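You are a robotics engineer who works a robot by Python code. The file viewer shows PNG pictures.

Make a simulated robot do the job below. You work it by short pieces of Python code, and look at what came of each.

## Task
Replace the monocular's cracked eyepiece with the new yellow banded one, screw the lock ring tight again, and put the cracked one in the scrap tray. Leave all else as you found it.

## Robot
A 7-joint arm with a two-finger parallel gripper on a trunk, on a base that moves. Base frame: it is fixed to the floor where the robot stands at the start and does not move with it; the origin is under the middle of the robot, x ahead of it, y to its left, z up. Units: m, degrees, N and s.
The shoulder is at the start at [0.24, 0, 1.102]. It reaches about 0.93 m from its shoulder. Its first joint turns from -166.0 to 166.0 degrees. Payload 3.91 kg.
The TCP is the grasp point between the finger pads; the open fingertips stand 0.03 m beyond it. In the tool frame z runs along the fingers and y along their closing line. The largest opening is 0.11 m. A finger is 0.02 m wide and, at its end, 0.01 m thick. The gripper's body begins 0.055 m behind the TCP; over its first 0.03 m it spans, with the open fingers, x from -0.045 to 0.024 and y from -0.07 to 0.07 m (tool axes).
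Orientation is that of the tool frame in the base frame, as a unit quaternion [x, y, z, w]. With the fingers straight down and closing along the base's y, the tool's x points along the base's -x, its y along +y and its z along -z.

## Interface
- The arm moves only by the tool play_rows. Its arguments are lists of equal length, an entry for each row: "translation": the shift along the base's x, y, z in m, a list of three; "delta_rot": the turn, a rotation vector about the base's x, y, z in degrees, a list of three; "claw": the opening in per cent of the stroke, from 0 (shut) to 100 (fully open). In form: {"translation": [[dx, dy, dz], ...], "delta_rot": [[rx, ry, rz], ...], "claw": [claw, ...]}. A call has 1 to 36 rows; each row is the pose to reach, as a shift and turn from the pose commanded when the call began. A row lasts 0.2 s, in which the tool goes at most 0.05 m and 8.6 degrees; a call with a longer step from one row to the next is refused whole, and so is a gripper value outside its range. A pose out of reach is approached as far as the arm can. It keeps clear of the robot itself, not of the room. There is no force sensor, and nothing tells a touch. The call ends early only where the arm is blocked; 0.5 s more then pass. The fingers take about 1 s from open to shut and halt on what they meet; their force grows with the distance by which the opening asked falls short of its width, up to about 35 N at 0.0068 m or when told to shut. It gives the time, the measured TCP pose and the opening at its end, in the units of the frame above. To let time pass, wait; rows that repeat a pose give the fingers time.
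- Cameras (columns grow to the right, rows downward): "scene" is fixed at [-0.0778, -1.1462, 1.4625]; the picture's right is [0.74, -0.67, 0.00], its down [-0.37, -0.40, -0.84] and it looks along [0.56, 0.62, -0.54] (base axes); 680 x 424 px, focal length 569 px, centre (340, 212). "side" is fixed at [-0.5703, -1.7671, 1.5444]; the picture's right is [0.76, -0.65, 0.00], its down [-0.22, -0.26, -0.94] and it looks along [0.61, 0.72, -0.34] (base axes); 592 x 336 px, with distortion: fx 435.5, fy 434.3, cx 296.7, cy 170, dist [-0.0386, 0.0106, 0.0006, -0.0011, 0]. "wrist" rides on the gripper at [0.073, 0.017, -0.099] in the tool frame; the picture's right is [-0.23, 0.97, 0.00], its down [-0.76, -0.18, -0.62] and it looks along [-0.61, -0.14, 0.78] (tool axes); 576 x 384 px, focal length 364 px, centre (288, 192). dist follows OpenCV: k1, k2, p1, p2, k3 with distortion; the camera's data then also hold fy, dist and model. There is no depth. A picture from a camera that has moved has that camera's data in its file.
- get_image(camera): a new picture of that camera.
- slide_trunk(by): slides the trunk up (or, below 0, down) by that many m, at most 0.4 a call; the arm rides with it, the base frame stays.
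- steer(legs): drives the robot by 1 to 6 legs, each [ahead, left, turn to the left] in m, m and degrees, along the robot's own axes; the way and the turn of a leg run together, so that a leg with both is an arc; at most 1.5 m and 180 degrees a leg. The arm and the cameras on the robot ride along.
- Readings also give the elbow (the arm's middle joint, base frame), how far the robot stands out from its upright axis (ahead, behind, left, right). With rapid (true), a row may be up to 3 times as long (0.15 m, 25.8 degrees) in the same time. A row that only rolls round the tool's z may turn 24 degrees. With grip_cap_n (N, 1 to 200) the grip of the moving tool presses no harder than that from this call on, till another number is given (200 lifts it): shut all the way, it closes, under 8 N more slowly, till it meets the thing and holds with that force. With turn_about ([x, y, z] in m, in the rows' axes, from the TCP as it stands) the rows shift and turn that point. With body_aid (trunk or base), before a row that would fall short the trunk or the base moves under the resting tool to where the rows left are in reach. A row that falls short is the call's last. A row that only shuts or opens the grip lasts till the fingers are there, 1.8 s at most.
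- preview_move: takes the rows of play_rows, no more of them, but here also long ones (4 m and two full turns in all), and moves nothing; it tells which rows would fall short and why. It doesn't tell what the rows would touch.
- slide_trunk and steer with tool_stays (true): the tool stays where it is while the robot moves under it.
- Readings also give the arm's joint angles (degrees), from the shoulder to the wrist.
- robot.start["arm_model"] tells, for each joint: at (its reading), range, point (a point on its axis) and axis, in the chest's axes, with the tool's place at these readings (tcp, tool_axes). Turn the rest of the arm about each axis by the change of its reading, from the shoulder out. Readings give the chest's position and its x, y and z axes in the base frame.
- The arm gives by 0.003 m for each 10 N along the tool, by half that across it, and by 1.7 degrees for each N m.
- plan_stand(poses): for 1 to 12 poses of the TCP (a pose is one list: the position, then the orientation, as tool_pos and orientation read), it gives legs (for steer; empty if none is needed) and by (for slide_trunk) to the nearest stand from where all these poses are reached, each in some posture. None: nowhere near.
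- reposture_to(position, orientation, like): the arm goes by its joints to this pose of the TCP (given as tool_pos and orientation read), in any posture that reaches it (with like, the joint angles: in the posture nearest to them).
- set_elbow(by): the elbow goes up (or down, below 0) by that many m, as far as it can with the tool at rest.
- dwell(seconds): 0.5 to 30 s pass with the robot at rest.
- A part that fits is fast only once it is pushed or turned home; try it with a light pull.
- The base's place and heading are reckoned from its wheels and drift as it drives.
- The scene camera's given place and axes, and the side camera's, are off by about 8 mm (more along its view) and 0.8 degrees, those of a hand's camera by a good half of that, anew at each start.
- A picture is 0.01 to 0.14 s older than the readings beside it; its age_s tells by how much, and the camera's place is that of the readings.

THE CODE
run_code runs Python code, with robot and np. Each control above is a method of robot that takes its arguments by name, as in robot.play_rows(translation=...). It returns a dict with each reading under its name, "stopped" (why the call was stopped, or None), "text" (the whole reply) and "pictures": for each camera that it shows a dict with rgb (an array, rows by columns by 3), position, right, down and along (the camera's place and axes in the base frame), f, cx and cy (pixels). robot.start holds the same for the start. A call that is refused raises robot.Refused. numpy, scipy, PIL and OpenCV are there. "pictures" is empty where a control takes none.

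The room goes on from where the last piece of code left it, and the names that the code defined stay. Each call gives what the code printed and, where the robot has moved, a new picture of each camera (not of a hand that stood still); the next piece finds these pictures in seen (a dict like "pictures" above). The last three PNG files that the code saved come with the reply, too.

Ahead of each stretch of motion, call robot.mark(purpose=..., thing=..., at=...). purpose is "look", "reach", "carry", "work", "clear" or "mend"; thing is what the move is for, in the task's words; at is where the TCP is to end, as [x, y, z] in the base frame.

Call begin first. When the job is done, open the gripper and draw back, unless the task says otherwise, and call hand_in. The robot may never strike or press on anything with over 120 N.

Request:
begin()

```text
The code runs in /workdir/runs/start0.
clock: 0.0
tool_pos: [0.2249, -0.417, 1.0765]
orientation: [0.0, 1.0, 0.0, -0.001]
width: 0.1097
joint angles: [30.4, 111.7, 75.4, 113.4, 64.3, 93.9, 32.5]
elbow: [0.5086, -0.1974, 1.2476]
trunk travel left (down, up): [-0.617, 0.066]
robot x, y, heading: [0.0023, 0.0015, -0.1]
stands out: [0.58, 0.34, 0.34, 0.486]
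chest position: [0.1398, -0.0001, 1.1013]
chest axes: [[1.0, 0.0, 0.0], [0.0, 1.0, 0.0], [0.0, 0.0, 1.0]]
at 0 s; pictures: scene, wrist, side
```

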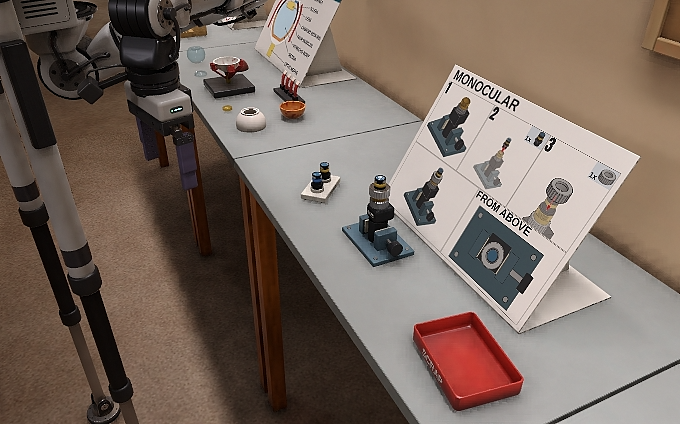

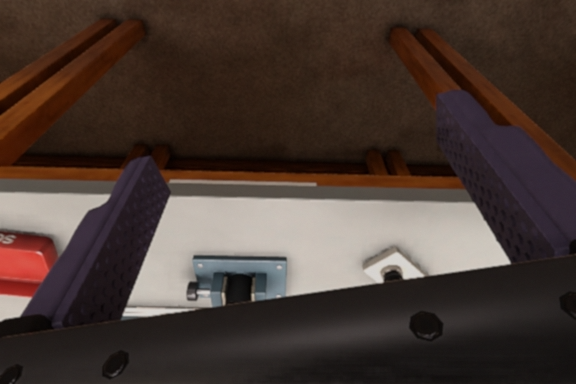

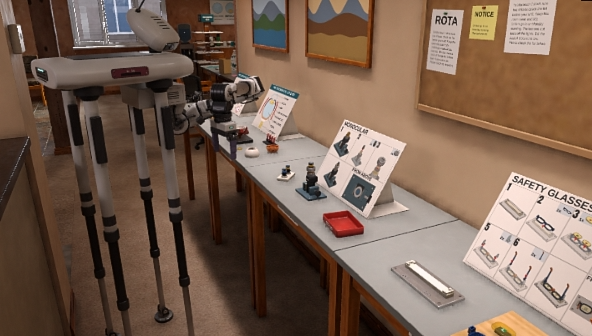

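```python
from PIL import Image
import cv2, json
S=robot.start
print({k:v for k,v in S.items() if k not in('pictures','text')})
print(S['text'])
for k,p in S['pictures'].items():
    print(k,{a:b for a,b in p.items() if a!='rgb'},p['rgb'].shape)
def crop(p,x0,y0,x1,y1,s,name):
    im=Image.fromarray(p['rgb'][y0:y1,x0:x1]).resize((int((x1-x0)*s),int((y1-y0)*s)),Image.LANCZOS); im.save(name)
sc=S['pictures']['scene']
crop(sc,390,55,650,335,4,'card.png')
crop(sc,290,150,430,280,8,'mono.png')
```

```text
{'stopped': None, 'clock': 0.0, 'tool_pos': [0.2249, -0.417, 1.0765], 'orientation': [0.0, 1.0, 0.0, -0.001], 'width': 0.1097, 'joint angles': [30.4, 111.7, 75.4, 113.4, 64.3, 93.9, 32.5], 'elbow': [0.5086, -0.1974, 1.2476], 'trunk travel left (down, up)': [-0.617, 0.066], 'robot x, y, heading': [0.0023, 0.0015, -0.1], 'stands out': [0.58, 0.34, 0.34, 0.486], 'chest position': [0.1398, -0.0001, 1.1013], 'chest axes': [[1.0, 0.0, 0.0], [0.0, 1.0, 0.0], [0.0, 0.0, 1.0]], 'arm_model': {'at': [30.42, 111.71, 75.42, 113.4, 64.32, 93.88, 32.5], 'range': [[-164.0, 164.0], [-66.0, 124.0], [-147.0, 147.0], [2.0, 147.0], [-164.0, 164.0], [-115.0, 115.0], [-172.0, 172.0]], 'point': [[0.1, 0.0, 0.1], [0.1, 0.0, 0.0], [0.1865, -0.0508, 0.0399], [0.3683, -0.1971, 0.1414], [0.2893, -0.2851, 0.1645], [0.0833, -0.4163, 0.1811], [0.0833, -0.4163, 0.1111]], 'axis': [[0.0, 0.0, -1.0], [-0.5063, -0.8624, 0.0], [0.8012, -0.4704, 0.3699], [0.1813, -0.3983, -0.8992], [-0.8416, -0.5359, 0.0677], [0.5371, -0.8435, 0.0], [-0.0001, 0.0, -1.0]], 'slides': [False, False, False, False, False, False, False], 'tcp': [0.0833, -0.4163, -0.0239], 'tool_axes': [[-1.0, 0.0002, 0.0001], [0.0002, 1.0, 0.0], [-0.0001, 0.0, -1.0]]}}
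clock: 0.0
tool_pos: [0.2249, -0.417, 1.0765]
orientation: [0.0, 1.0, 0.0, -0.001]
width: 0.1097
joint angles: [30.4, 111.7, 75.4, 113.4, 64.3, 93.9, 32.5]
elbow: [0.5086, -0.1974, 1.2476]
trunk travel left (down, up): [-0.617, 0.066]
robot x, y, heading: [0.0023, 0.0015, -0.1]
stands out: [0.58, 0.34, 0.34, 0.486]
chest position: [0.1398, -0.0001, 1.1013]
chest axes: [[1.0, 0.0, 0.0], [0.0, 1.0, 0.0], [0.0, 0.0, 1.0]]
scene {'position': array([-0.0778, -1.1462,  1.4625]), 'right': array([ 0.7404, -0.6722,  0.    ]), 'down': array([-0.3656, -0.4027, -0.8392]), 'along': array([ 0.5641,  0.6213, -0.5439]), 'f': 568.9, 'cx': 340.0, 'cy': 212.0, 'age_s': 0.121} (424, 680, 3)
wrist {'position': array([ 0.1506, -0.3995,  1.1764]), 'right': array([ 2.263e-01,  9.741e-01, -8.000e-04]), 'down': array([ 0.7619, -0.1764,  0.6233]), 'along': array([ 0.6069, -0.1417, -0.782 ]), 'f': 364.0, 'cx': 288.0, 'cy': 192.0, 'age_s': 0.041} (384, 576, 3)
side {'position': array([-0.5703, -1.7671,  1.5444]), 'right': array([ 0.7639, -0.6453,  0.    ]), 'down': array([-0.2172, -0.2571, -0.9417]), 'along': array([ 0.6076,  0.7194, -0.3365]), 'f': 435.5, 'cx': 296.7, 'cy': 170.0, 'fy': 434.3, 'dist': array([-0.0386,  0.0106,  0.0006, -0.0011,  0.    ]), 'model': 'radial', 'age_s': 0.103} (336, 592, 3)
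at 0 s; pictures: card.png, mono.png
```

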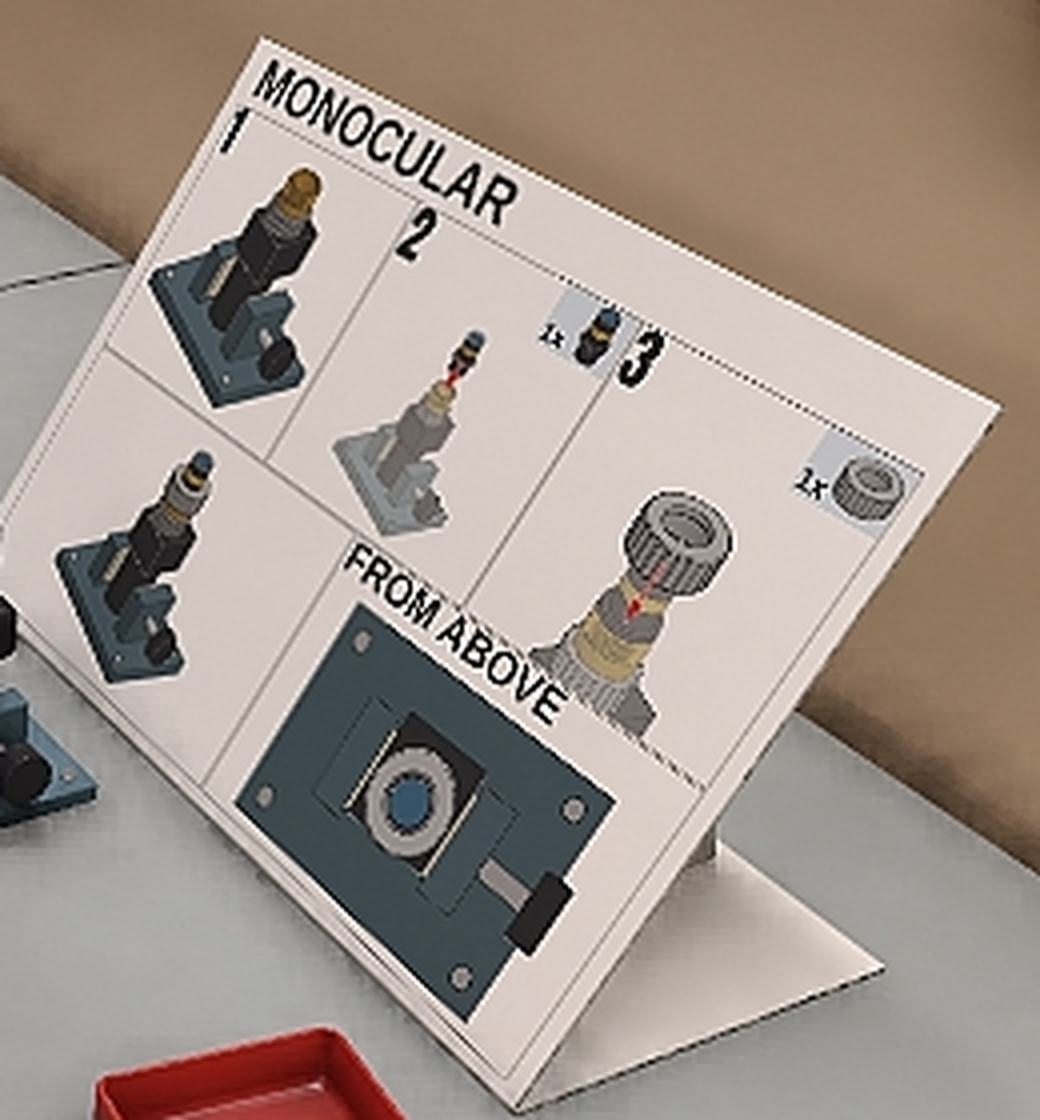

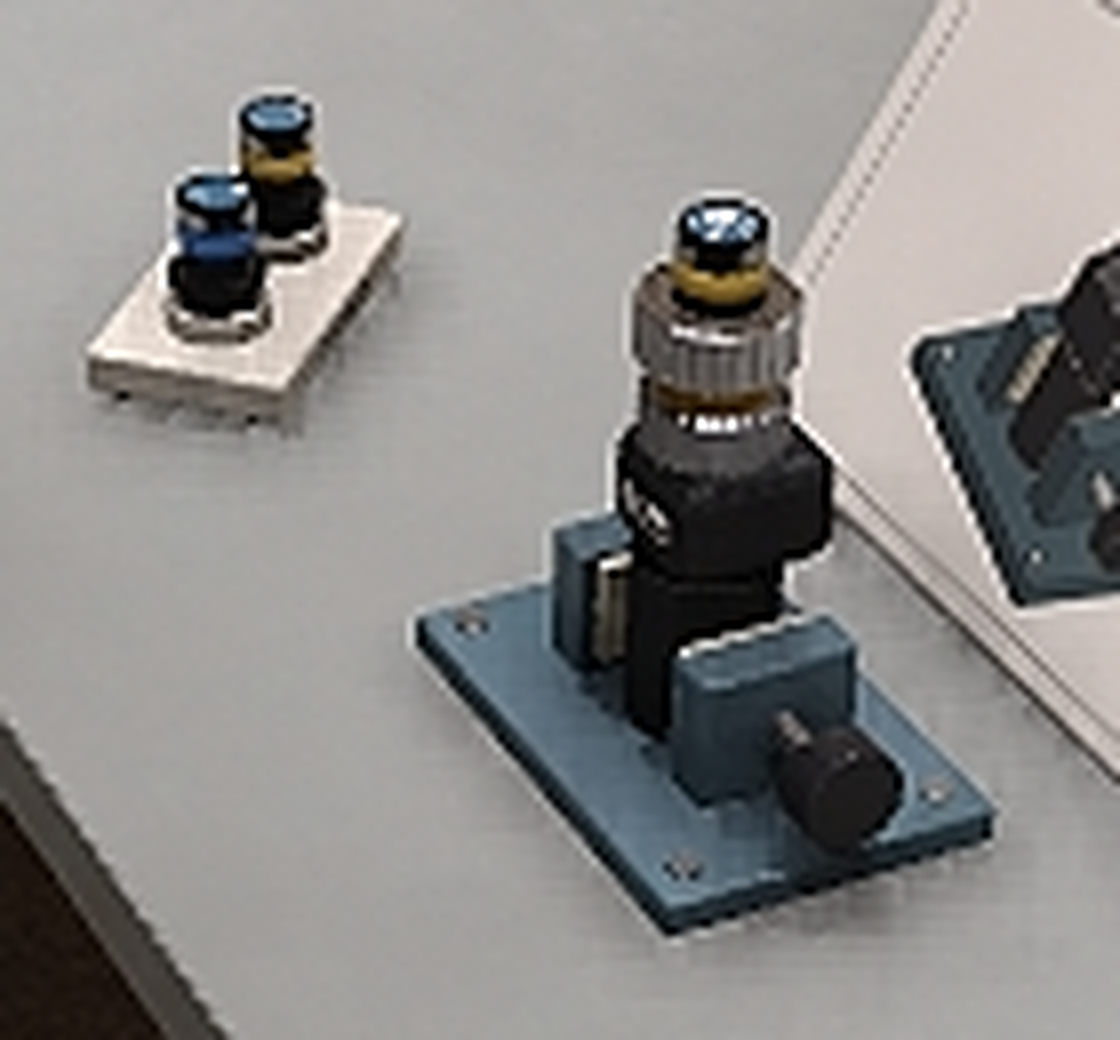

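```python
def getp(cam):
    r=robot.get_image(camera=cam)
    return r['pictures'][cam]
def avg(cam,n=6):
    ps=[getp(cam) for i in range(n)]
    p=dict(ps[-1]); p['rgb']=np.clip(np.mean([q['rgb'].astype(float) for q in ps],0).round(),0,255).astype(np.uint8)
    return p
sc0=avg('scene',8); sd0=avg('side',8); wr0=avg('wrist',4)
def crop(p,x0,y0,x1,y1,s,name,grid=None,pts=None):
    im=cv2.resize(p['rgb'][y0:y1,x0:x1],None,fx=s,fy=s,interpolation=cv2.INTER_CUBIC).copy()
    if grid:
        for x in range((x0//grid+1)*grid,x1,grid):
            X=int((x-x0+.5)*s); cv2.line(im,(X,0),(X,8),(0,255,0),1); cv2.putText(im,str(x),(X-12,22),0,.4,(0,255,0),1)
        for y in range((y0//grid+1)*grid,y1,grid):
            Y=int((y-y0+.5)*s); cv2.line(im,(0,Y),(8,Y),(0,255,0),1); cv2.putText(im,str(y),(10,Y+4),0,.4,(0,255,0),1)
    if pts is not None:
        for (u,v) in pts:
            cv2.circle(im,(int(round((u-x0+.5)*s)),int(round((v-y0+.5)*s))),1,(255,0,0),-1)
    Image.fromarray(im).save(name)
crop(sc0,290,150,430,280,8,'a.png',10)
crop(sd0,265,150,375,245,10,'b.png',10)
crop(wr0,160,220,440,330,4,'c.png',20)
```

```text
at 0 s; pictures: a.png, b.png, c.png
```

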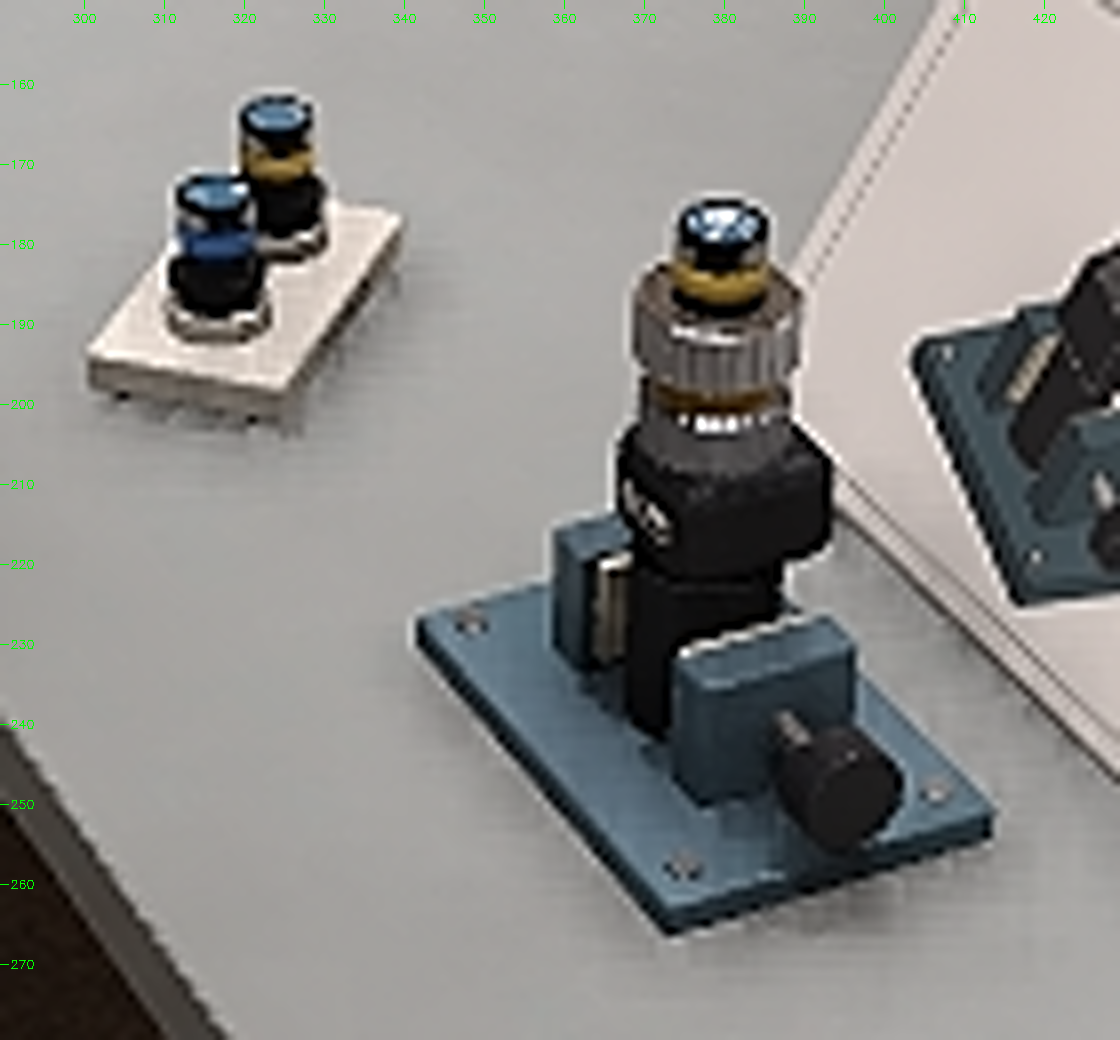

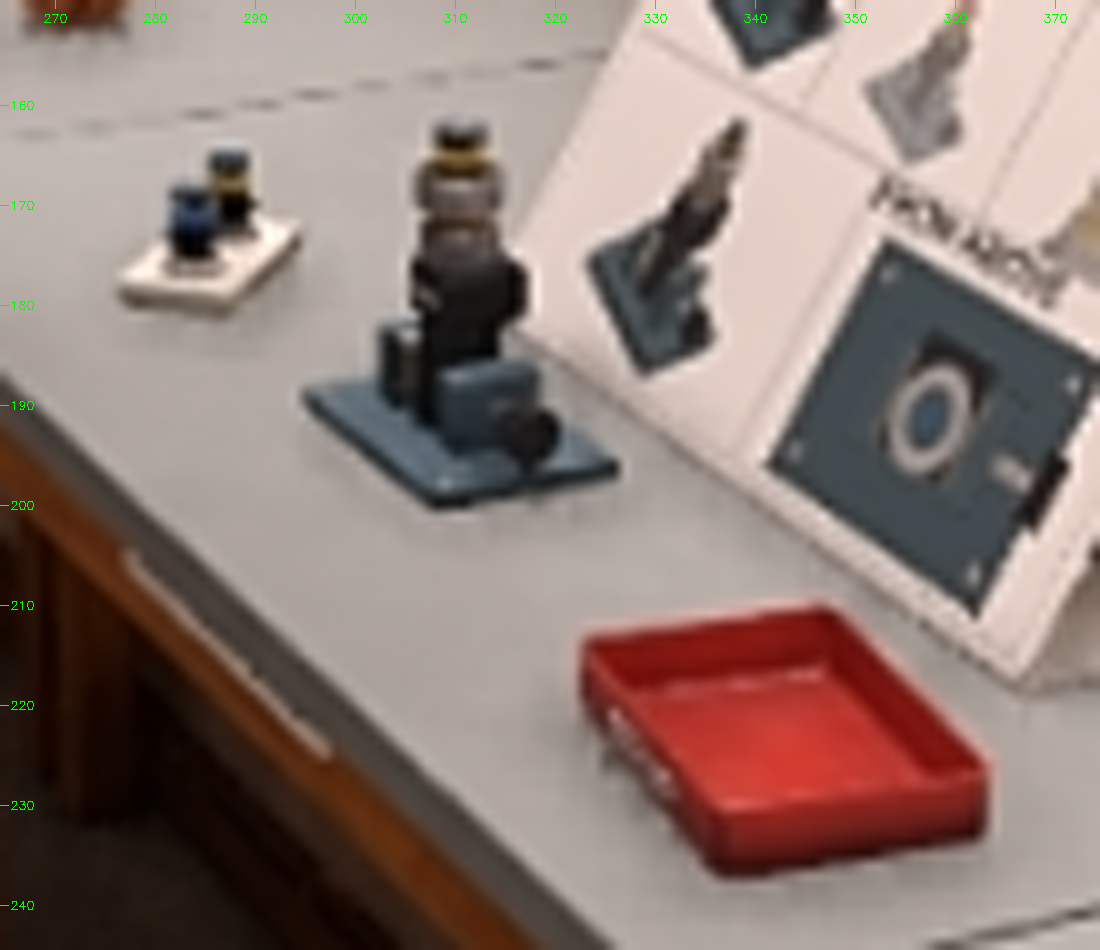

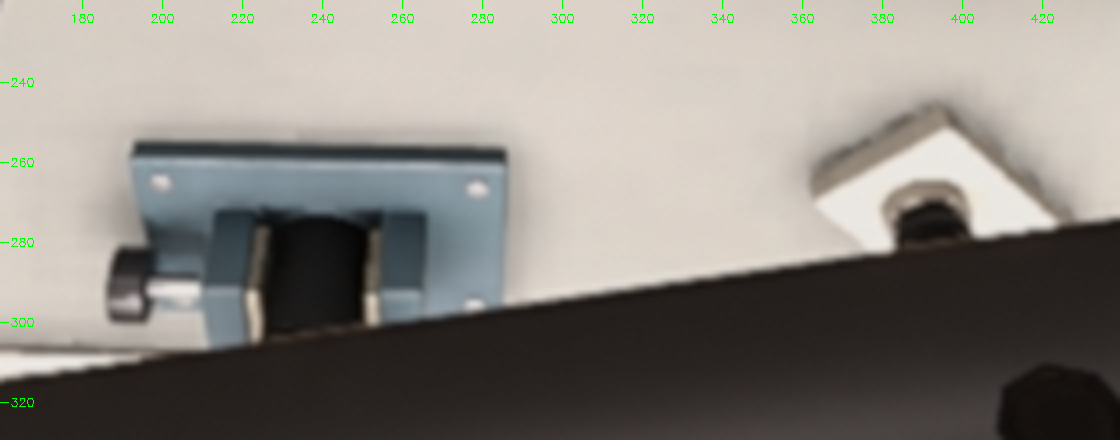

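```python
from scipy.spatial.transform import Rotation as Rot
from scipy.optimize import least_squares
def ray(p,u,v):
    fy=p.get('fy',p['f'])
    if 'dist' in p:
        K=np.array([[p['f'],0,p['cx']],[0,fy,p['cy']],[0,0,1]])
        x,y=cv2.undistortPoints(np.array([[[u,v]]],float),K,np.array(p['dist']))[0,0]
    else: x,y=(u-p['cx'])/p['f'],(v-p['cy'])/fy
    d=np.array(p['along'])+x*np.array(p['right'])+y*np.array(p['down'])
    return np.array(p['position']),d/np.linalg.norm(d)
def proj(p,X):
    X=np.atleast_2d(X)-p['position']
    z=X@p['along']; x=X@p['right']/z; y=X@p['down']/z
    if 'dist' in p:
        k1,k2,p1,p2,k3=p['dist']; r2=x*x+y*y; s=1+k1*r2+k2*r2**2+k3*r2**3
        x,y=x*s+2*p1*x*y+p2*(r2+2*x*x),y*s+p1*(r2+2*y*y)+2*p2*x*y
    return np.stack([p['cx']+p['f']*x,p['cy']+p.get('fy',p['f'])*y],1)
def tri(obs):
    A=np.zeros((3,3));b=np.zeros(3)
    for p,u,v in obs:
        o,d=ray(p,u,v);M=np.eye(3)-np.outer(d,d);A+=M;b+=M@o
    X=np.linalg.solve(A,b)
    return X,[np.round(proj(p,X)[0]-[u,v],1) for p,u,v in obs]
def onz(p,u,v,z):
    o,d=ray(p,u,v);return o+d*(z-o[2])/d[2]
np.set_printoptions(precision=4,suppress=True,linewidth=150)
print('screw near left',tri([(sc0,348.3,227),(wr0,278.7,266.6)]))
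print('screw near right',tri([(sc0,374.8,257.7),(wr0,199.6,265),(sd0,309,197.8)]))
print('rack corner',tri([(sc0,300.3,193.8),(wr0,395.5,251),(sd0,276.2,177.8)]))
print('rack corner2',tri([(sc0,325,198),(wr0,363,269),(sd0,287,179)]))
print('top',tri([(sc0,379.7,177.5),(sd0,310.5,162.5)]))
print('new top',tri([(sc0,324,164),(sd0,287.3,165.3)]))
print('blue top',tri([(sc0,316,173.6),(sd0,283.5,168.7)]))
```

```text
screw near left (array([ 0.5287, -0.5002,  0.8524]), [array([-0.5,  1. ]), array([0.3, 1.5])])
screw near right (array([ 0.489 , -0.5994,  0.8618]), [array([-4.8, -1.5]), array([-1. ,  0.6]), array([1.8, 0.7])])
rack corner (array([ 0.5233, -0.3462,  0.8628]), [array([-5.7, -0.7]), array([-0.3,  3.1]), array([2., 1.])])
rack corner2 (array([ 0.5499, -0.3905,  0.8627]), [array([-6.4, -1.1]), array([-0.6,  3.2]), array([2.2, 1.2])])
top (array([ 0.4935, -0.6003,  1.0139]), [array([-4.5,  1.7]), array([ 1.8, -0.7])])
new top (array([ 0.559 , -0.3826,  0.9295]), [array([-5.1,  0.9]), array([ 2.3, -0.4])])
blue top (array([ 0.5319, -0.3901,  0.9215]), [array([-5.2,  0.7]), array([ 2.3, -0.3])])
at 0 s; pictures: none, as the robot has not moved
```

```python
T0=np.array(S['tool_pos']); R0=Rot.from_quat(S['orientation']).as_matrix()
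def tl(p,T=T0,R=R0): return T+np.atleast_2d(p)@R.T
tips=tl([[sx*.01,sy*y,.03] for sx in(-1,1) for sy in(-1,1) for y in(.055,.065)]+[[0,0,0]])
crop(sc0,110,70,230,200,8,'a.png',10,proj(sc0,tips))
crop(sd0,200,110,270,170,14,'b.png',10,proj(sd0,tips))
crop(wr0,0,0,576,384,2,'c.png',40,proj(wr0,tips))
print(proj(wr0,tips))
```

```text
[[173.0919 183.0502]
 [152.5163 187.0327]
 [425.5318 134.1891]
 [451.1538 129.2298]
 [152.8977 145.6134]
 [130.8654 150.2627]
 [425.7255  88.0409]
 [453.6795  82.142 ]
 [287.5577 184.5532]]
at 0 s; pictures: a.png, b.png, c.png
```

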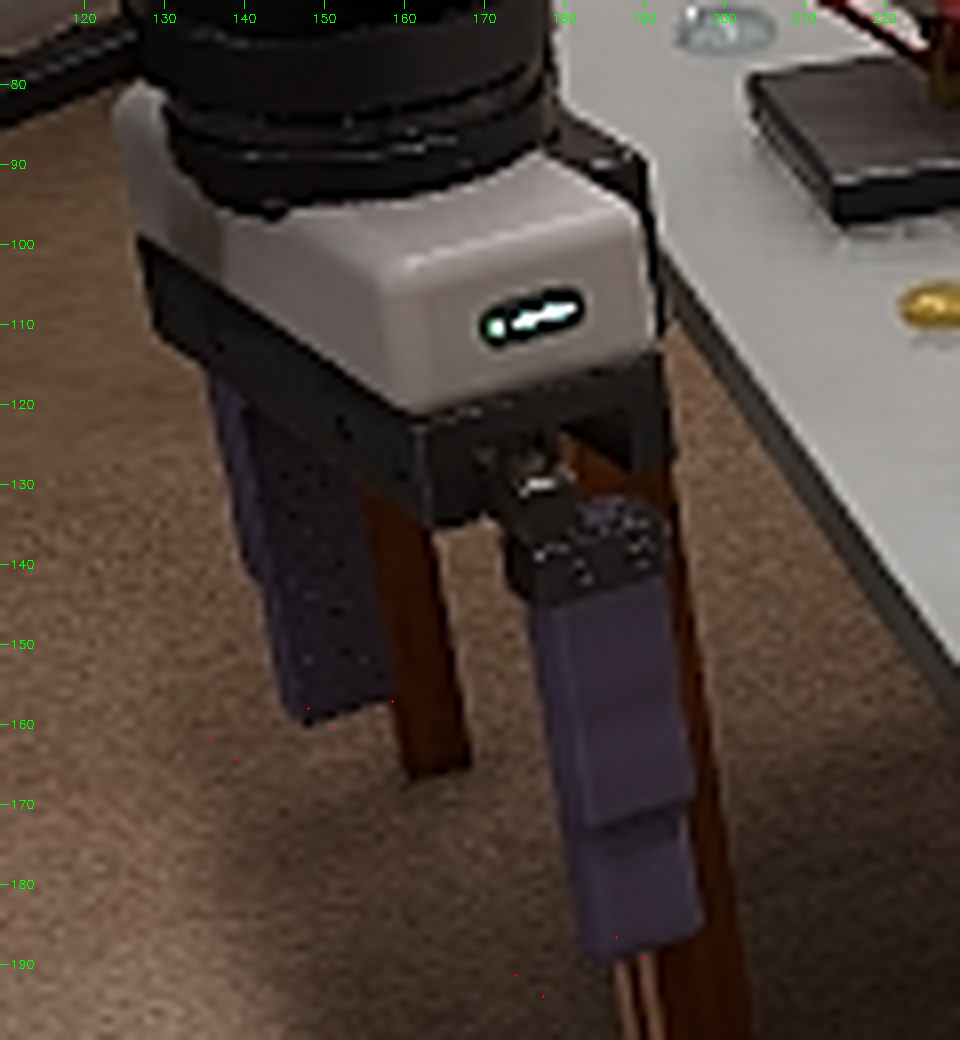

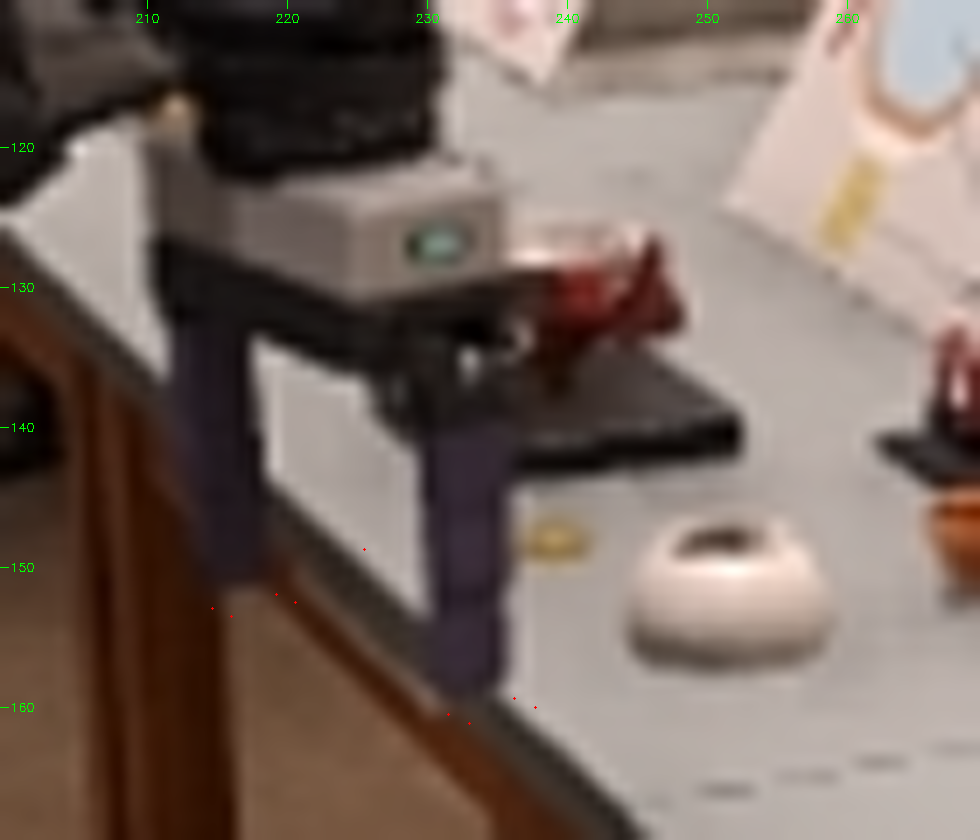

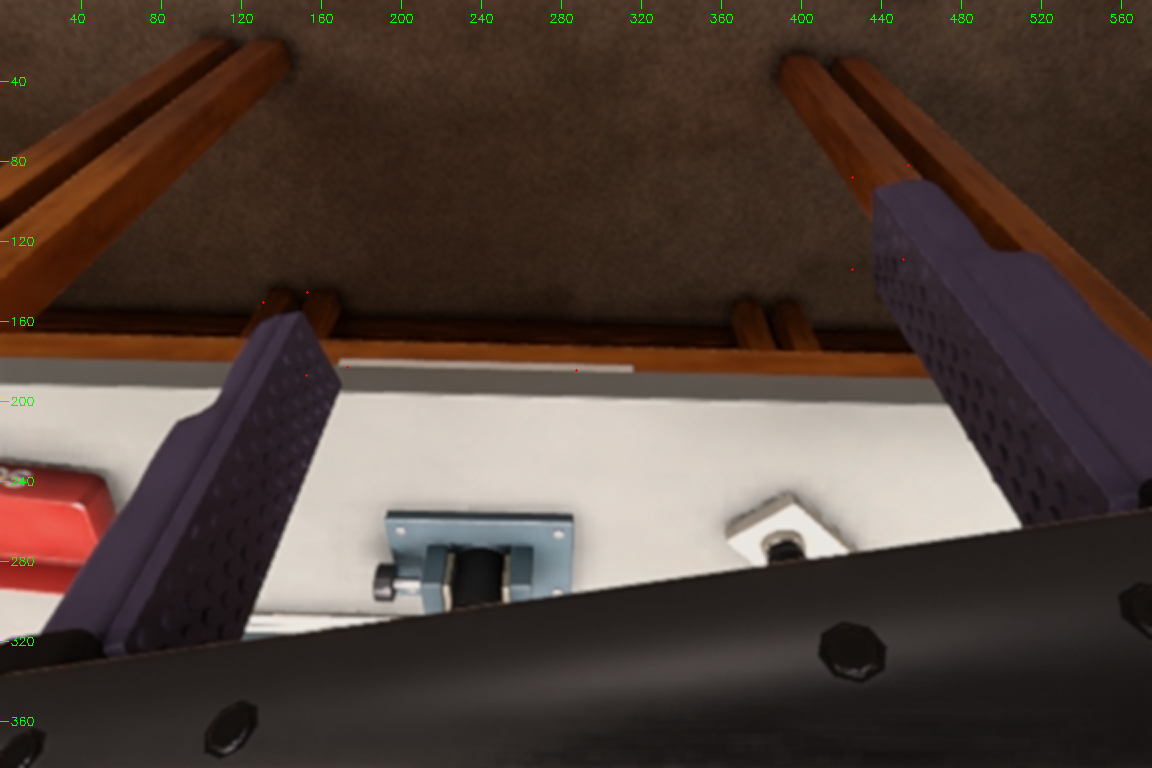

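```python
crop(sc0,400,260,620,420,5,'a.png',10)
crop(sd0,300,105,420,245,8,'b.png',10)
crop(wr0,0,80,200,340,4,'c.png',10)
```

```text
at 0 s; pictures: a.png, b.png, c.png
```

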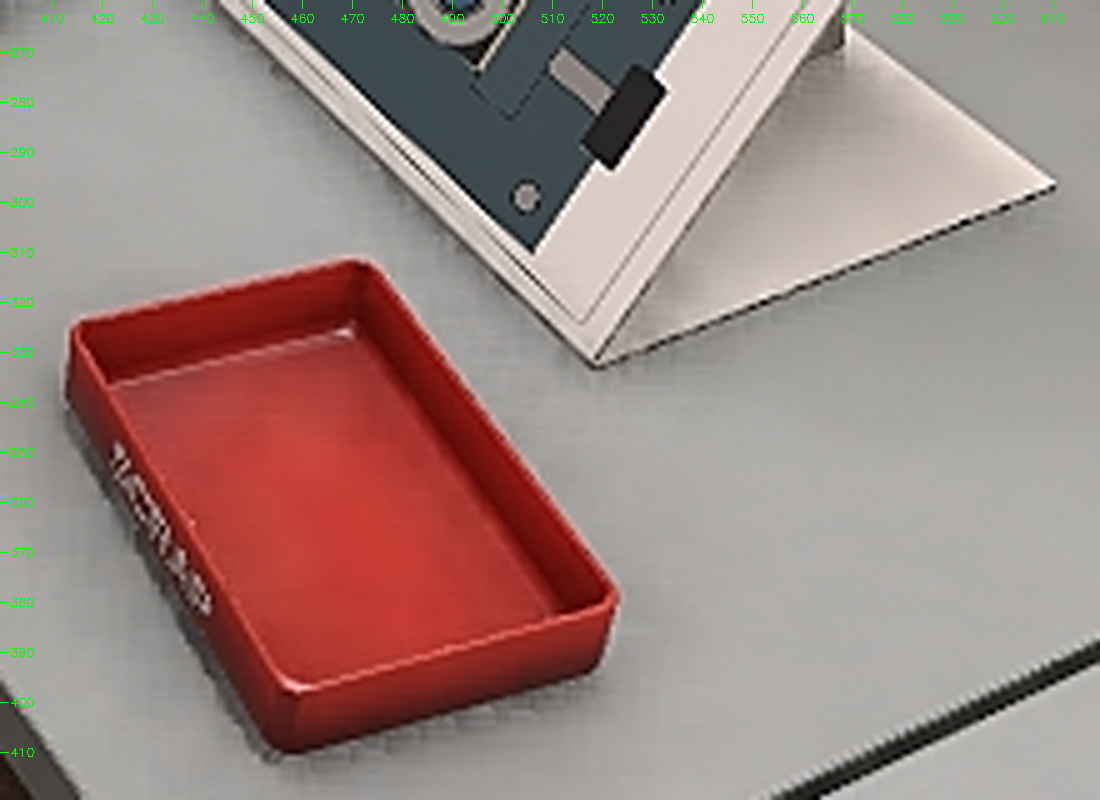

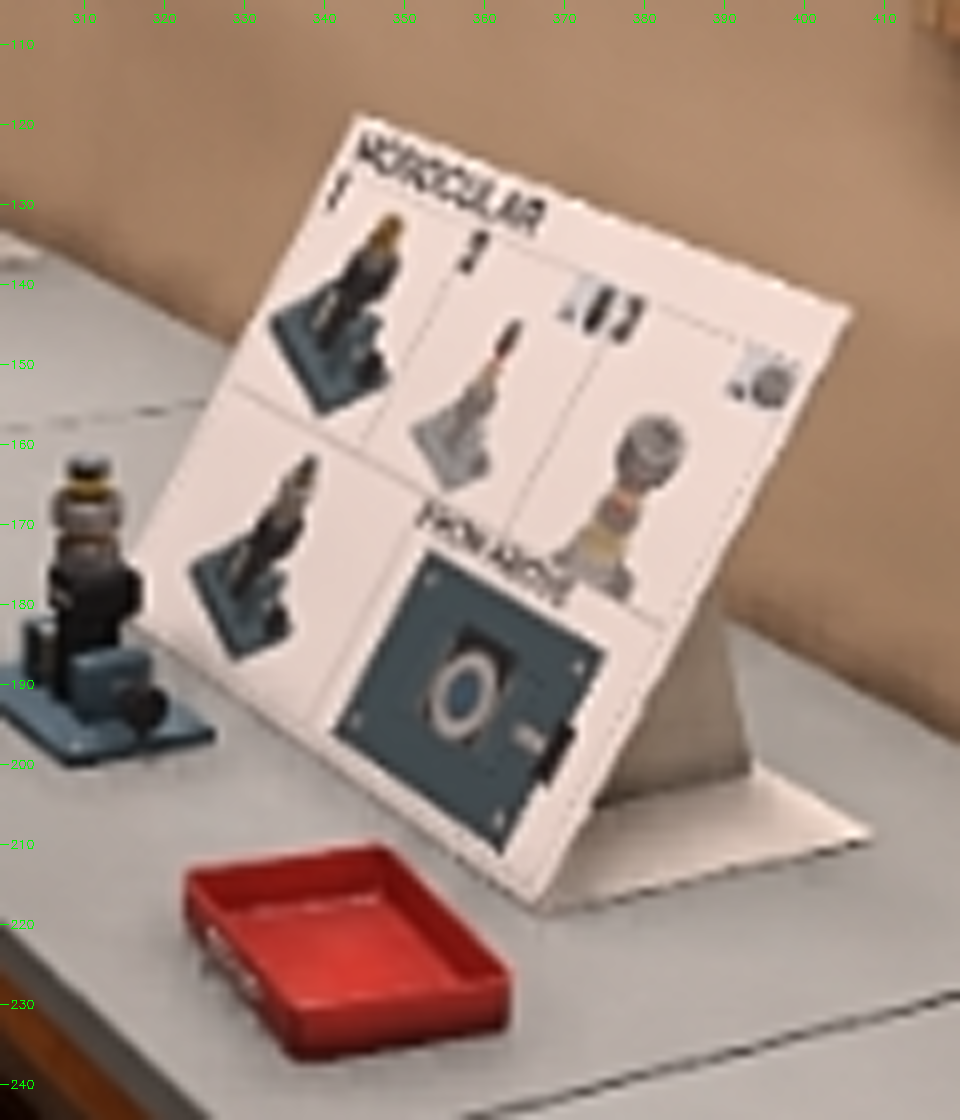

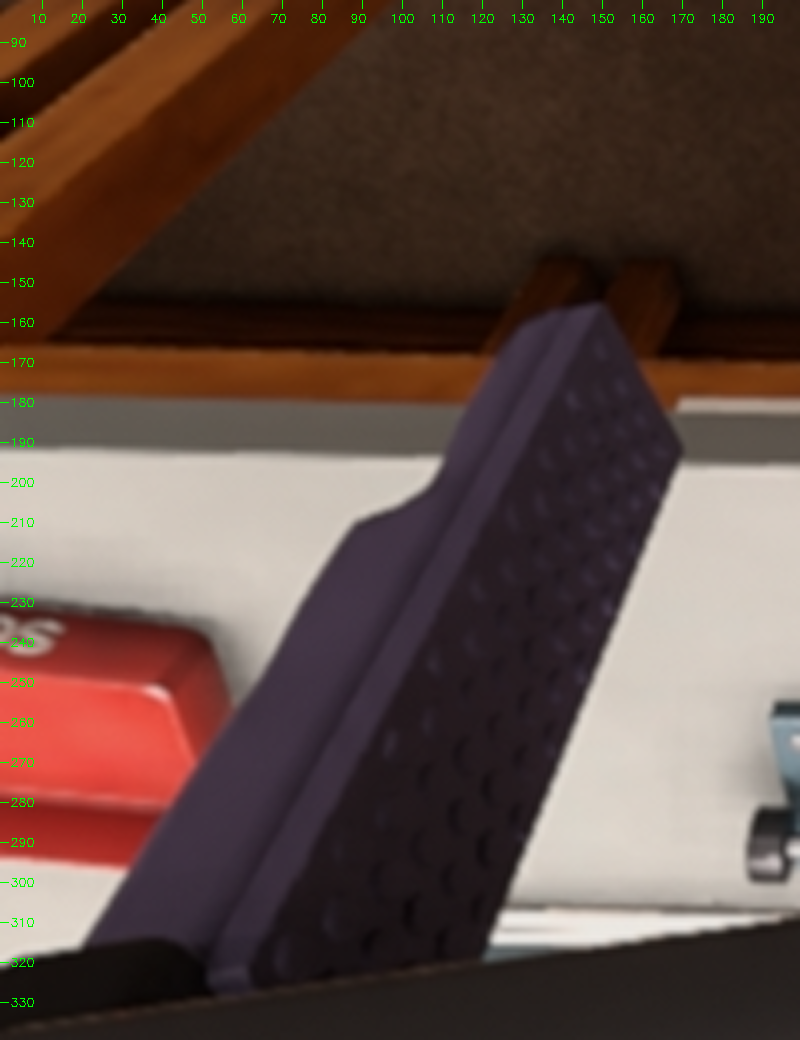

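```python
def tag(p,cam,r):
    p=dict(p); p['cam']=cam; p['T']=np.array(r['tool_pos']); p['R']=Rot.from_quat(r['orientation']).as_matrix(); p['w']=r['width']; return p
V={'sc0':tag(sc0,'scene',S),'sd0':tag(sd0,'side',S),'wr0':tag(wr0,'wrist',S)}
CAL={'scene':np.zeros(6),'side':np.zeros(6),'wrist':np.zeros(6)}
def cor(p,cal=None):
    c=(cal or CAL)[p['cam']]
    A=np.stack([p['right'],p['down'],p['along']],1)
    U,_,Vt=np.linalg.svd(A);A=U@Vt
    q=dict(p); q['position']=np.array(p['position'])+A@c[:3]
    B=A@Rot.from_rotvec(c[3:]).as_matrix()
    q['right'],q['down'],q['along']=B.T
    return q
OBS=[]
def ob(name,*l,s=0.7):
    for v,u,w in l: OBS.append((name,v,u,w,s))
ob('scrNL',('sc0',348.3,227),('wr0',278.7,266.6))
ob('scrNR',('sc0',374.8,257.7),('wr0',199.6,265),('sd0',309,197.8))
ob('plNL',('sc0',341.5,227),('wr0',286,259.8),('sd0',294.8,188.7))
ob('plNR',('sc0',373,263),('wr0',192.5,258.5),('sd0',308,199.3))
ob('rk1',('sc0',300.3,193.8),('wr0',395.5,251),('sd0',276.2,177.8))
ob('rk2',('sc0',325,198),('wr0',363,269),('sd0',287,179))
ob('oldtop',('sc0',379.7,177.5),('sd0',310.5,162.5))
ob('newtop',('sc0',324,164),('sd0',287.3,165.3))
ob('bluetop',('sc0',316,173.6),('sd0',283.5,168.7))
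ob('cardTL',('sc0',455,64),('sd0',344,118.3))
ob('cardTR',('sc0',640,156.3),('sd0',406,143))
ob('cardBR',('sc0',518.5,333),('sd0',367,218.5))
ob('cardBB',('sc0',611,296.5),('sd0',408.7,209))
ob('trNL',('sc0',414.5,325),('sd0',323,213.7),('wr0',39,252.5),s=1)
ob('trNR',('sc0',458,397.3),('sd0',336.5,230.7),s=1)
ob('trFR',('sc0',522.7,379),('sd0',363,226.3),s=1)
ob('trFL',('sc0',472,311.5),('sd0',347,210.3),s=1)
TOBS=[] # (view, sx, sy, outer, u, v, s)
TOBS+=[('sc0',1,1,0,147.5,160,1),('sc0',-1,1,0,158.8,157,1),('sc0',1,-1,1,184.5,190,1),('sc0',-1,-1,1,197,186.5,1),
('sd0',1,1,0,214.5,151.5,.7),('sd0',-1,1,0,218.5,150.8,.7),('sd0',1,-1,1,231.5,159.3,.7),('sd0',-1,-1,1,235.7,158.5,.7),
('wr0',1,-1,0,149.7,154.7,1),('wr0',-1,-1,0,170.5,192,1),('wr0',1,1,0,436,93,1),('wr0',-1,1,0,436,143,1.5)]
def tipP(p,sx,sy,outer,g):
    return p['T']+p['R']@np.array([sx*g[1],sy*(p['w']/2+g[2]+outer*.01),g[0]])
PT={}
def BA(extra=None,verbose=True):
    names=sorted({o[0] for o in OBS})
    x0=[CAL['scene'],CAL['side'],CAL['wrist'],[.03,.01,0]]
    for n in names:
        x0.append(tri([(cor(V[o[1]]),o[2],o[3]) for o in OBS if o[0]==n])[0])
    x0=np.concatenate(x0)
    def unp(x): return {'scene':x[:6],'side':x[6:12],'wrist':x[12:18]},x[18:21],{n:x[21+3*i:24+3*i] for i,n in enumerate(names)}
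    def res(x):
        cal,g,P=unp(x); C={k:cor(v,cal) for k,v in V.items()}
        r=[(proj(C[v],P[n])[0]-[u,w])/s for n,v,u,w,s in OBS]
        r+=[(proj(C[v],tipP(V[v],sx,sy,o,g))[0]-[u,w])/s for v,sx,sy,o,u,w,s in TOBS]
        for k,m in(('scene',1),('side',1),('wrist',.55)):
            r.append(cal[k]/(m*np.array([.005,.005,.01,.009,.009,.009])))
        r.append((g-[.03,.01,0])/[.002,.001,.0005])
        if extra: r.append(np.array(extra(P)))
        return np.concatenate(r)
    s=least_squares(res,x0,x_scale=.01,loss='soft_l1',f_scale=2)
    cal,g,P=unp(s.x); CAL.update(cal); PT.update(P)
    sd=np.sqrt(np.diag(np.linalg.inv(s.jac.T@s.jac)))
    if verbose:
        print('cost',s.cost,'n',len(s.fun),'g',g)
        for k in cal: print(k,cal[k][:3]*1000,np.degrees(cal[k][3:]))
        for i,n in enumerate(names): print(n,P[n],(sd[21+3*i:24+3*i]*1000).round(1))
        r=s.fun[:2*(len(OBS)+len(TOBS))].reshape(-1,2)
        for o,e in zip(OBS+TOBS,r):
            if np.linalg.norm(e)>2: print('  out',o,e.round(1))
    return g
def ex(P):
    return [(P['scrNL'][2]-P['scrNR'][2])/.0005,(P['plNL'][2]-P['plNR'][2])/.0005,(P['rk1'][2]-P['rk2'][2])/.0005,(P['cardTL'][2]-P['cardTR'][2])/.001,(P['cardBR'][2]-P['cardBB'][2])/.001,
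    (P['trNL'][2]-P['trNR'][2])/.001,(P['trNL'][2]-P['trFR'][2])/.001,(P['trNL'][2]-P['trFL'][2])/.001,(P['newtop'][2]-P['bluetop'][2])/.002,(P['plNL'][2]-P['cardBR'][2]-.008)/.004]
G=BA(ex)
```

```text
cost 10.155327883206242 n 135 g [0.0287 0.0099 0.0001]
scene [-0.1572 -1.1361  0.9698] [-0.2104 -0.6969 -0.5518]
side [ 1.3114 -1.2463 -0.1891] [-0.331   0.1619  0.4563]
wrist [-1.3052 -3.5458  5.8261] [-0.131   0.0304  0.2638]
bluetop [ 0.5535 -0.3564  0.8968] [10.  12.2  8.4]
cardBB [ 0.7085 -0.9139  0.8485] [6.  3.9 4.4]
cardBR [ 0.5275 -0.8625  0.8484] [4.3 3.5 4.4]
cardTL [ 0.775  -0.5038  1.1125] [10.9  8.6  5. ]
cardTR [ 0.6669 -0.9036  1.1124] [9.2 4.7 4.9]
newtop [ 0.5922 -0.3356  0.8969] [10.6 12.6  8.4]
oldtop [ 0.5326 -0.556   0.9813] [10.6 10.4  8.2]
plNL [ 0.5071 -0.4868  0.8542] [2.5 1.6 3.1]
plNR [ 0.4761 -0.6042  0.8542] [2.2 1.7 3.1]
rk1 [ 0.5188 -0.3472  0.8578] [2.9 2.  3.4]
rk2 [ 0.5456 -0.3912  0.8577] [3.1 1.8 3.4]
scrNL [ 0.5142 -0.4983  0.8572] [2.5 1.6 3.2]
scrNR [ 0.4866 -0.5981  0.8572] [2.3 1.7 3.1]
trFL [ 0.4876 -0.803   0.8741] [3.5 3.  3.2]
trFR [ 0.4349 -0.9257  0.8742] [3.3 3.2 3.2]
trNL [ 0.4026 -0.7655  0.8742] [2.1 2.3 3.1]
trNR [ 0.3482 -0.8885  0.8741] [2.7 3.  3.2]
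at 0 s; pictures: none, as the robot has not moved
```

```python
def Rdown(yaw):  # yaw 0 = start orientation
    return Rot.from_euler('z',yaw,degrees=True)*Rot.from_quat([0,1,0,0])
def pose(p,yaw): return list(map(float,p))+list(map(float,Rdown(yaw).as_quat()))
ps=[pose([.535,-.557,1.08],-15),pose([.535,-.557,.975],-15),pose([.418,-.845,.90],-15),pose([.592,-.336,.905],20),pose([.418,-.845,1.0],-15)]
r=robot.plan_stand(poses=ps); print(r['text'])
r=robot.preview_move(translation=[list(np.array([.535,-.557,1.06])-T0),list(np.array([.535,-.557,.975])-T0),list(np.array([.43,-.82,.95])-T0)],delta_rot=[[0,0,-15]]*3,claw=[100]*3); print(r['text']); print({k:v for k,v in r.items() if k!='text'})
w=cor(V['wr0'])
for u,v in[(0,191),(170,195),(470,201)]: 
    X=onz(w,u,v,.846); print(X,X[:2]@[.967,-.255])
```

```text
legs: [[0.075, -0.3, 0.0]]
by: 0.0
would fall short: row 3 (row 3: the arm is stretched; short by 0.154 m and 0.0 degrees; no clear posture reaches the last pose from here; it does with the base 0.0 m ahead and -0.2 to the left; with body_aid the robot looks for a place from which the rows are in reach)
{'stopped': None, 'would fall short': 'row 3 (row 3: the arm is stretched; short by 0.154 m and 0.0 degrees; no clear posture reaches the last pose from here; it does with the base 0.0 m ahead and -0.2 to the left; with body_aid the robot looks for a place from which the rows are in reach)', 'pictures': {}}
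[ 0.3266 -0.777   0.846 ] 0.5139485523236917
[ 0.3766 -0.5922  0.846 ] 0.5151397077273472
[ 0.4656 -0.2567  0.846 ] 0.515701076249773
at 0 s; pictures: scene, wrist, side
```

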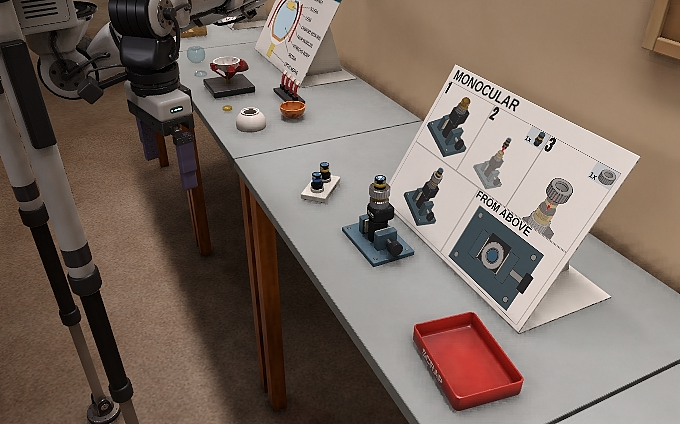

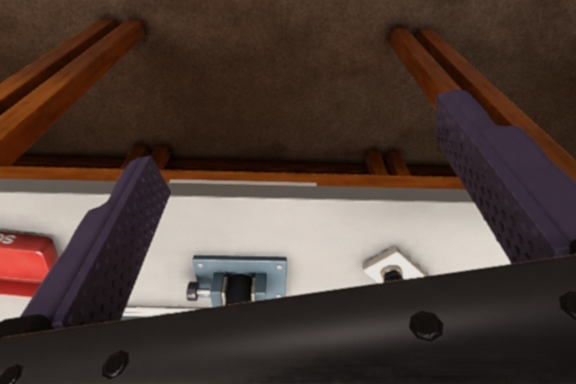

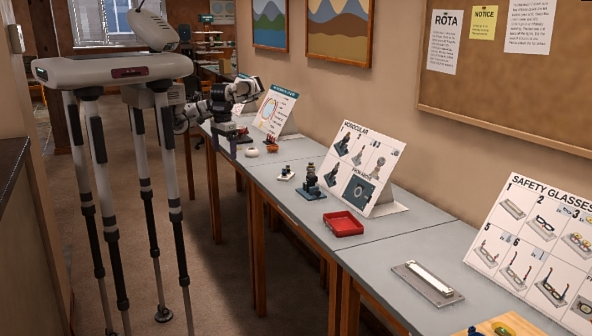

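```python
robot.mark(purpose='reach',thing='lock ring',at=[0.535,-0.557,0.975])
r=robot.steer(legs=[[0,-0.24,0]]); print(r['text'])
LAST=r
def snap(name,cams=('scene','side','wrist'),n=3):
    for c in cams:
        V[{'scene':'sc','side':'sd','wrist':'wr'}[c]+name]=tag(avg(c,n),c,LAST)
snap('1')
```

```text
clock: 2.7
tool_pos: [0.2244, -0.6528, 1.0771]
orientation: [0.0, 1.0, 0.0, -0.001]
width: 0.1097
joint angles: [30.4, 111.7, 75.4, 113.4, 64.3, 93.9, 32.5]
elbow: [0.5128, -0.4346, 1.2414]
trunk travel left (down, up): [-0.617, 0.066]
robot x, y, heading: [0.002, -0.2365, -0.1]
stands out: [0.58, 0.34, 0.34, 0.487]
chest position: [0.14, -0.2353, 1.1018]
chest axes: [[1.0, -0.0001, 0.0], [0.0001, 1.0, 0.0003], [0.0, -0.0003, 1.0]]
at 3 s; pictures: scene, wrist, side
```

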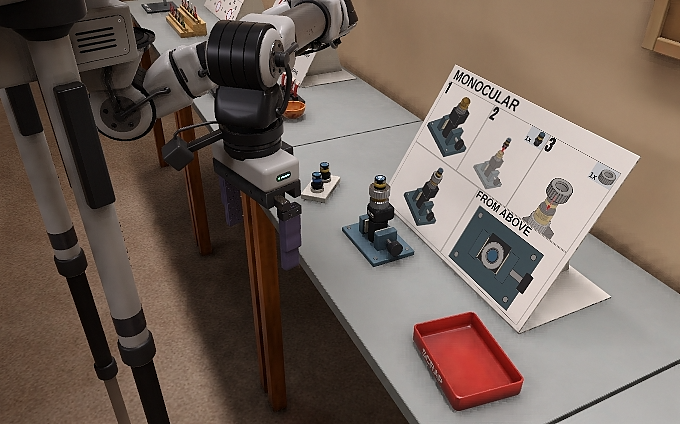

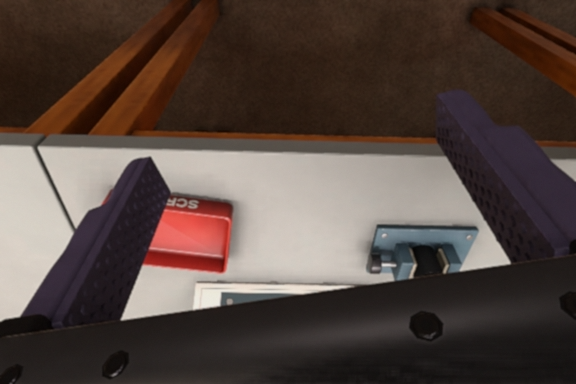

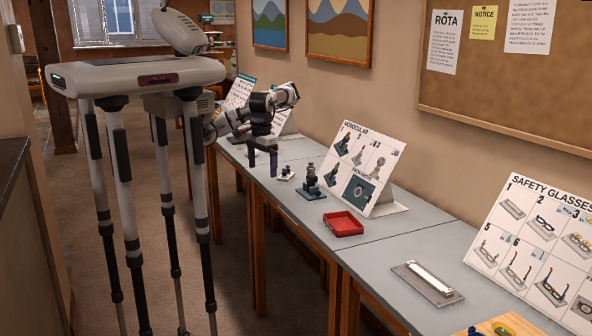

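```python
CMD={'p':np.array(LAST['tool_pos']),'R':Rdown(0),'claw':100.}
def yaw_of(q):
    R=(Rot.from_quat(q)*Rot.from_quat([0,1,0,0]).inv()); M=R.as_matrix()
    return np.degrees(np.arctan2(M[1,0],M[0,0])), np.degrees(M[:2,2])
CMD['yaw']=0.
def show(r):
    y,t=yaw_of(r['orientation'])
    print('t',r['clock'],'pos',r['tool_pos'],'cmd',CMD['p'],'yaw %.1f'%y,'cmdyaw %.1f'%CMD['yaw'],'tilt',t.round(2),'w',r['width'],'q',r['joint angles'],'chest',r['chest position'],'stopped',r['stopped'])
def play(rows,**kw):
    # rows: list of (p(3), yaw, claw), absolute
    global LAST
    tr=[list(map(float,np.array(p)-CMD['p'])) for p,y,c in rows]
    dr=[[0.,0.,float(y-CMD['yaw'])] for p,y,c in rows]
    r=robot.play_rows(translation=tr,delta_rot=dr,claw=[float(c) for p,y,c in rows],**kw)
    CMD['p']=np.array(rows[-1][0],float);CMD['yaw']=float(rows[-1][1]);CMD['claw']=float(rows[-1][2])
    LAST=r; show(r)
    if r['stopped']: print(r['text'])
    return r
def ease(n):
    t=np.arange(1,n+1)/n
    return 0.5*t+0.5*(0.5-0.5*np.cos(np.pi*t))
def seg(p0,y0,c0,p1,y1,c1,v=0.04,w=8.0,n=None):
    p0=np.array(p0,float);p1=np.array(p1,float)
    if n is None: n=max(2,int(np.ceil(1.29*max(np.linalg.norm(p1-p0)/v,abs(y1-y0)/w))))
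    return [(p0+(p1-p0)*s,y0+(y1-y0)*s,c0+(c1-c0)*s) for s in ease(n)]
def to(p,yaw=None,claw=None,**kw):
    return seg(CMD['p'],CMD['yaw'],CMD['claw'],p,CMD['yaw'] if yaw is None else yaw,CMD['claw'] if claw is None else claw,**kw)
robot.mark(purpose='reach',thing='lock ring',at=[0.535,-0.557,0.975])
play(to([0.465,-0.572,1.065],-28,80,v=.045))
snap('2')
crop(V['wr2'],0,0,576,384,2,'a.png',40)
```

```text
t 5.0 pos [0.4657, -0.5705, 1.0649] cmd [ 0.465 -0.572  1.065] yaw -28.2 cmdyaw -28.0 tilt [ 0.06 -0.25] w 0.0931 q [-4.9, 103.5, 71.5, 117.0, 69.3, 99.9, 92.1] chest [0.14, -0.2353, 1.1018] stopped None
at 5 s; pictures: scene, wrist, side, a.png
```

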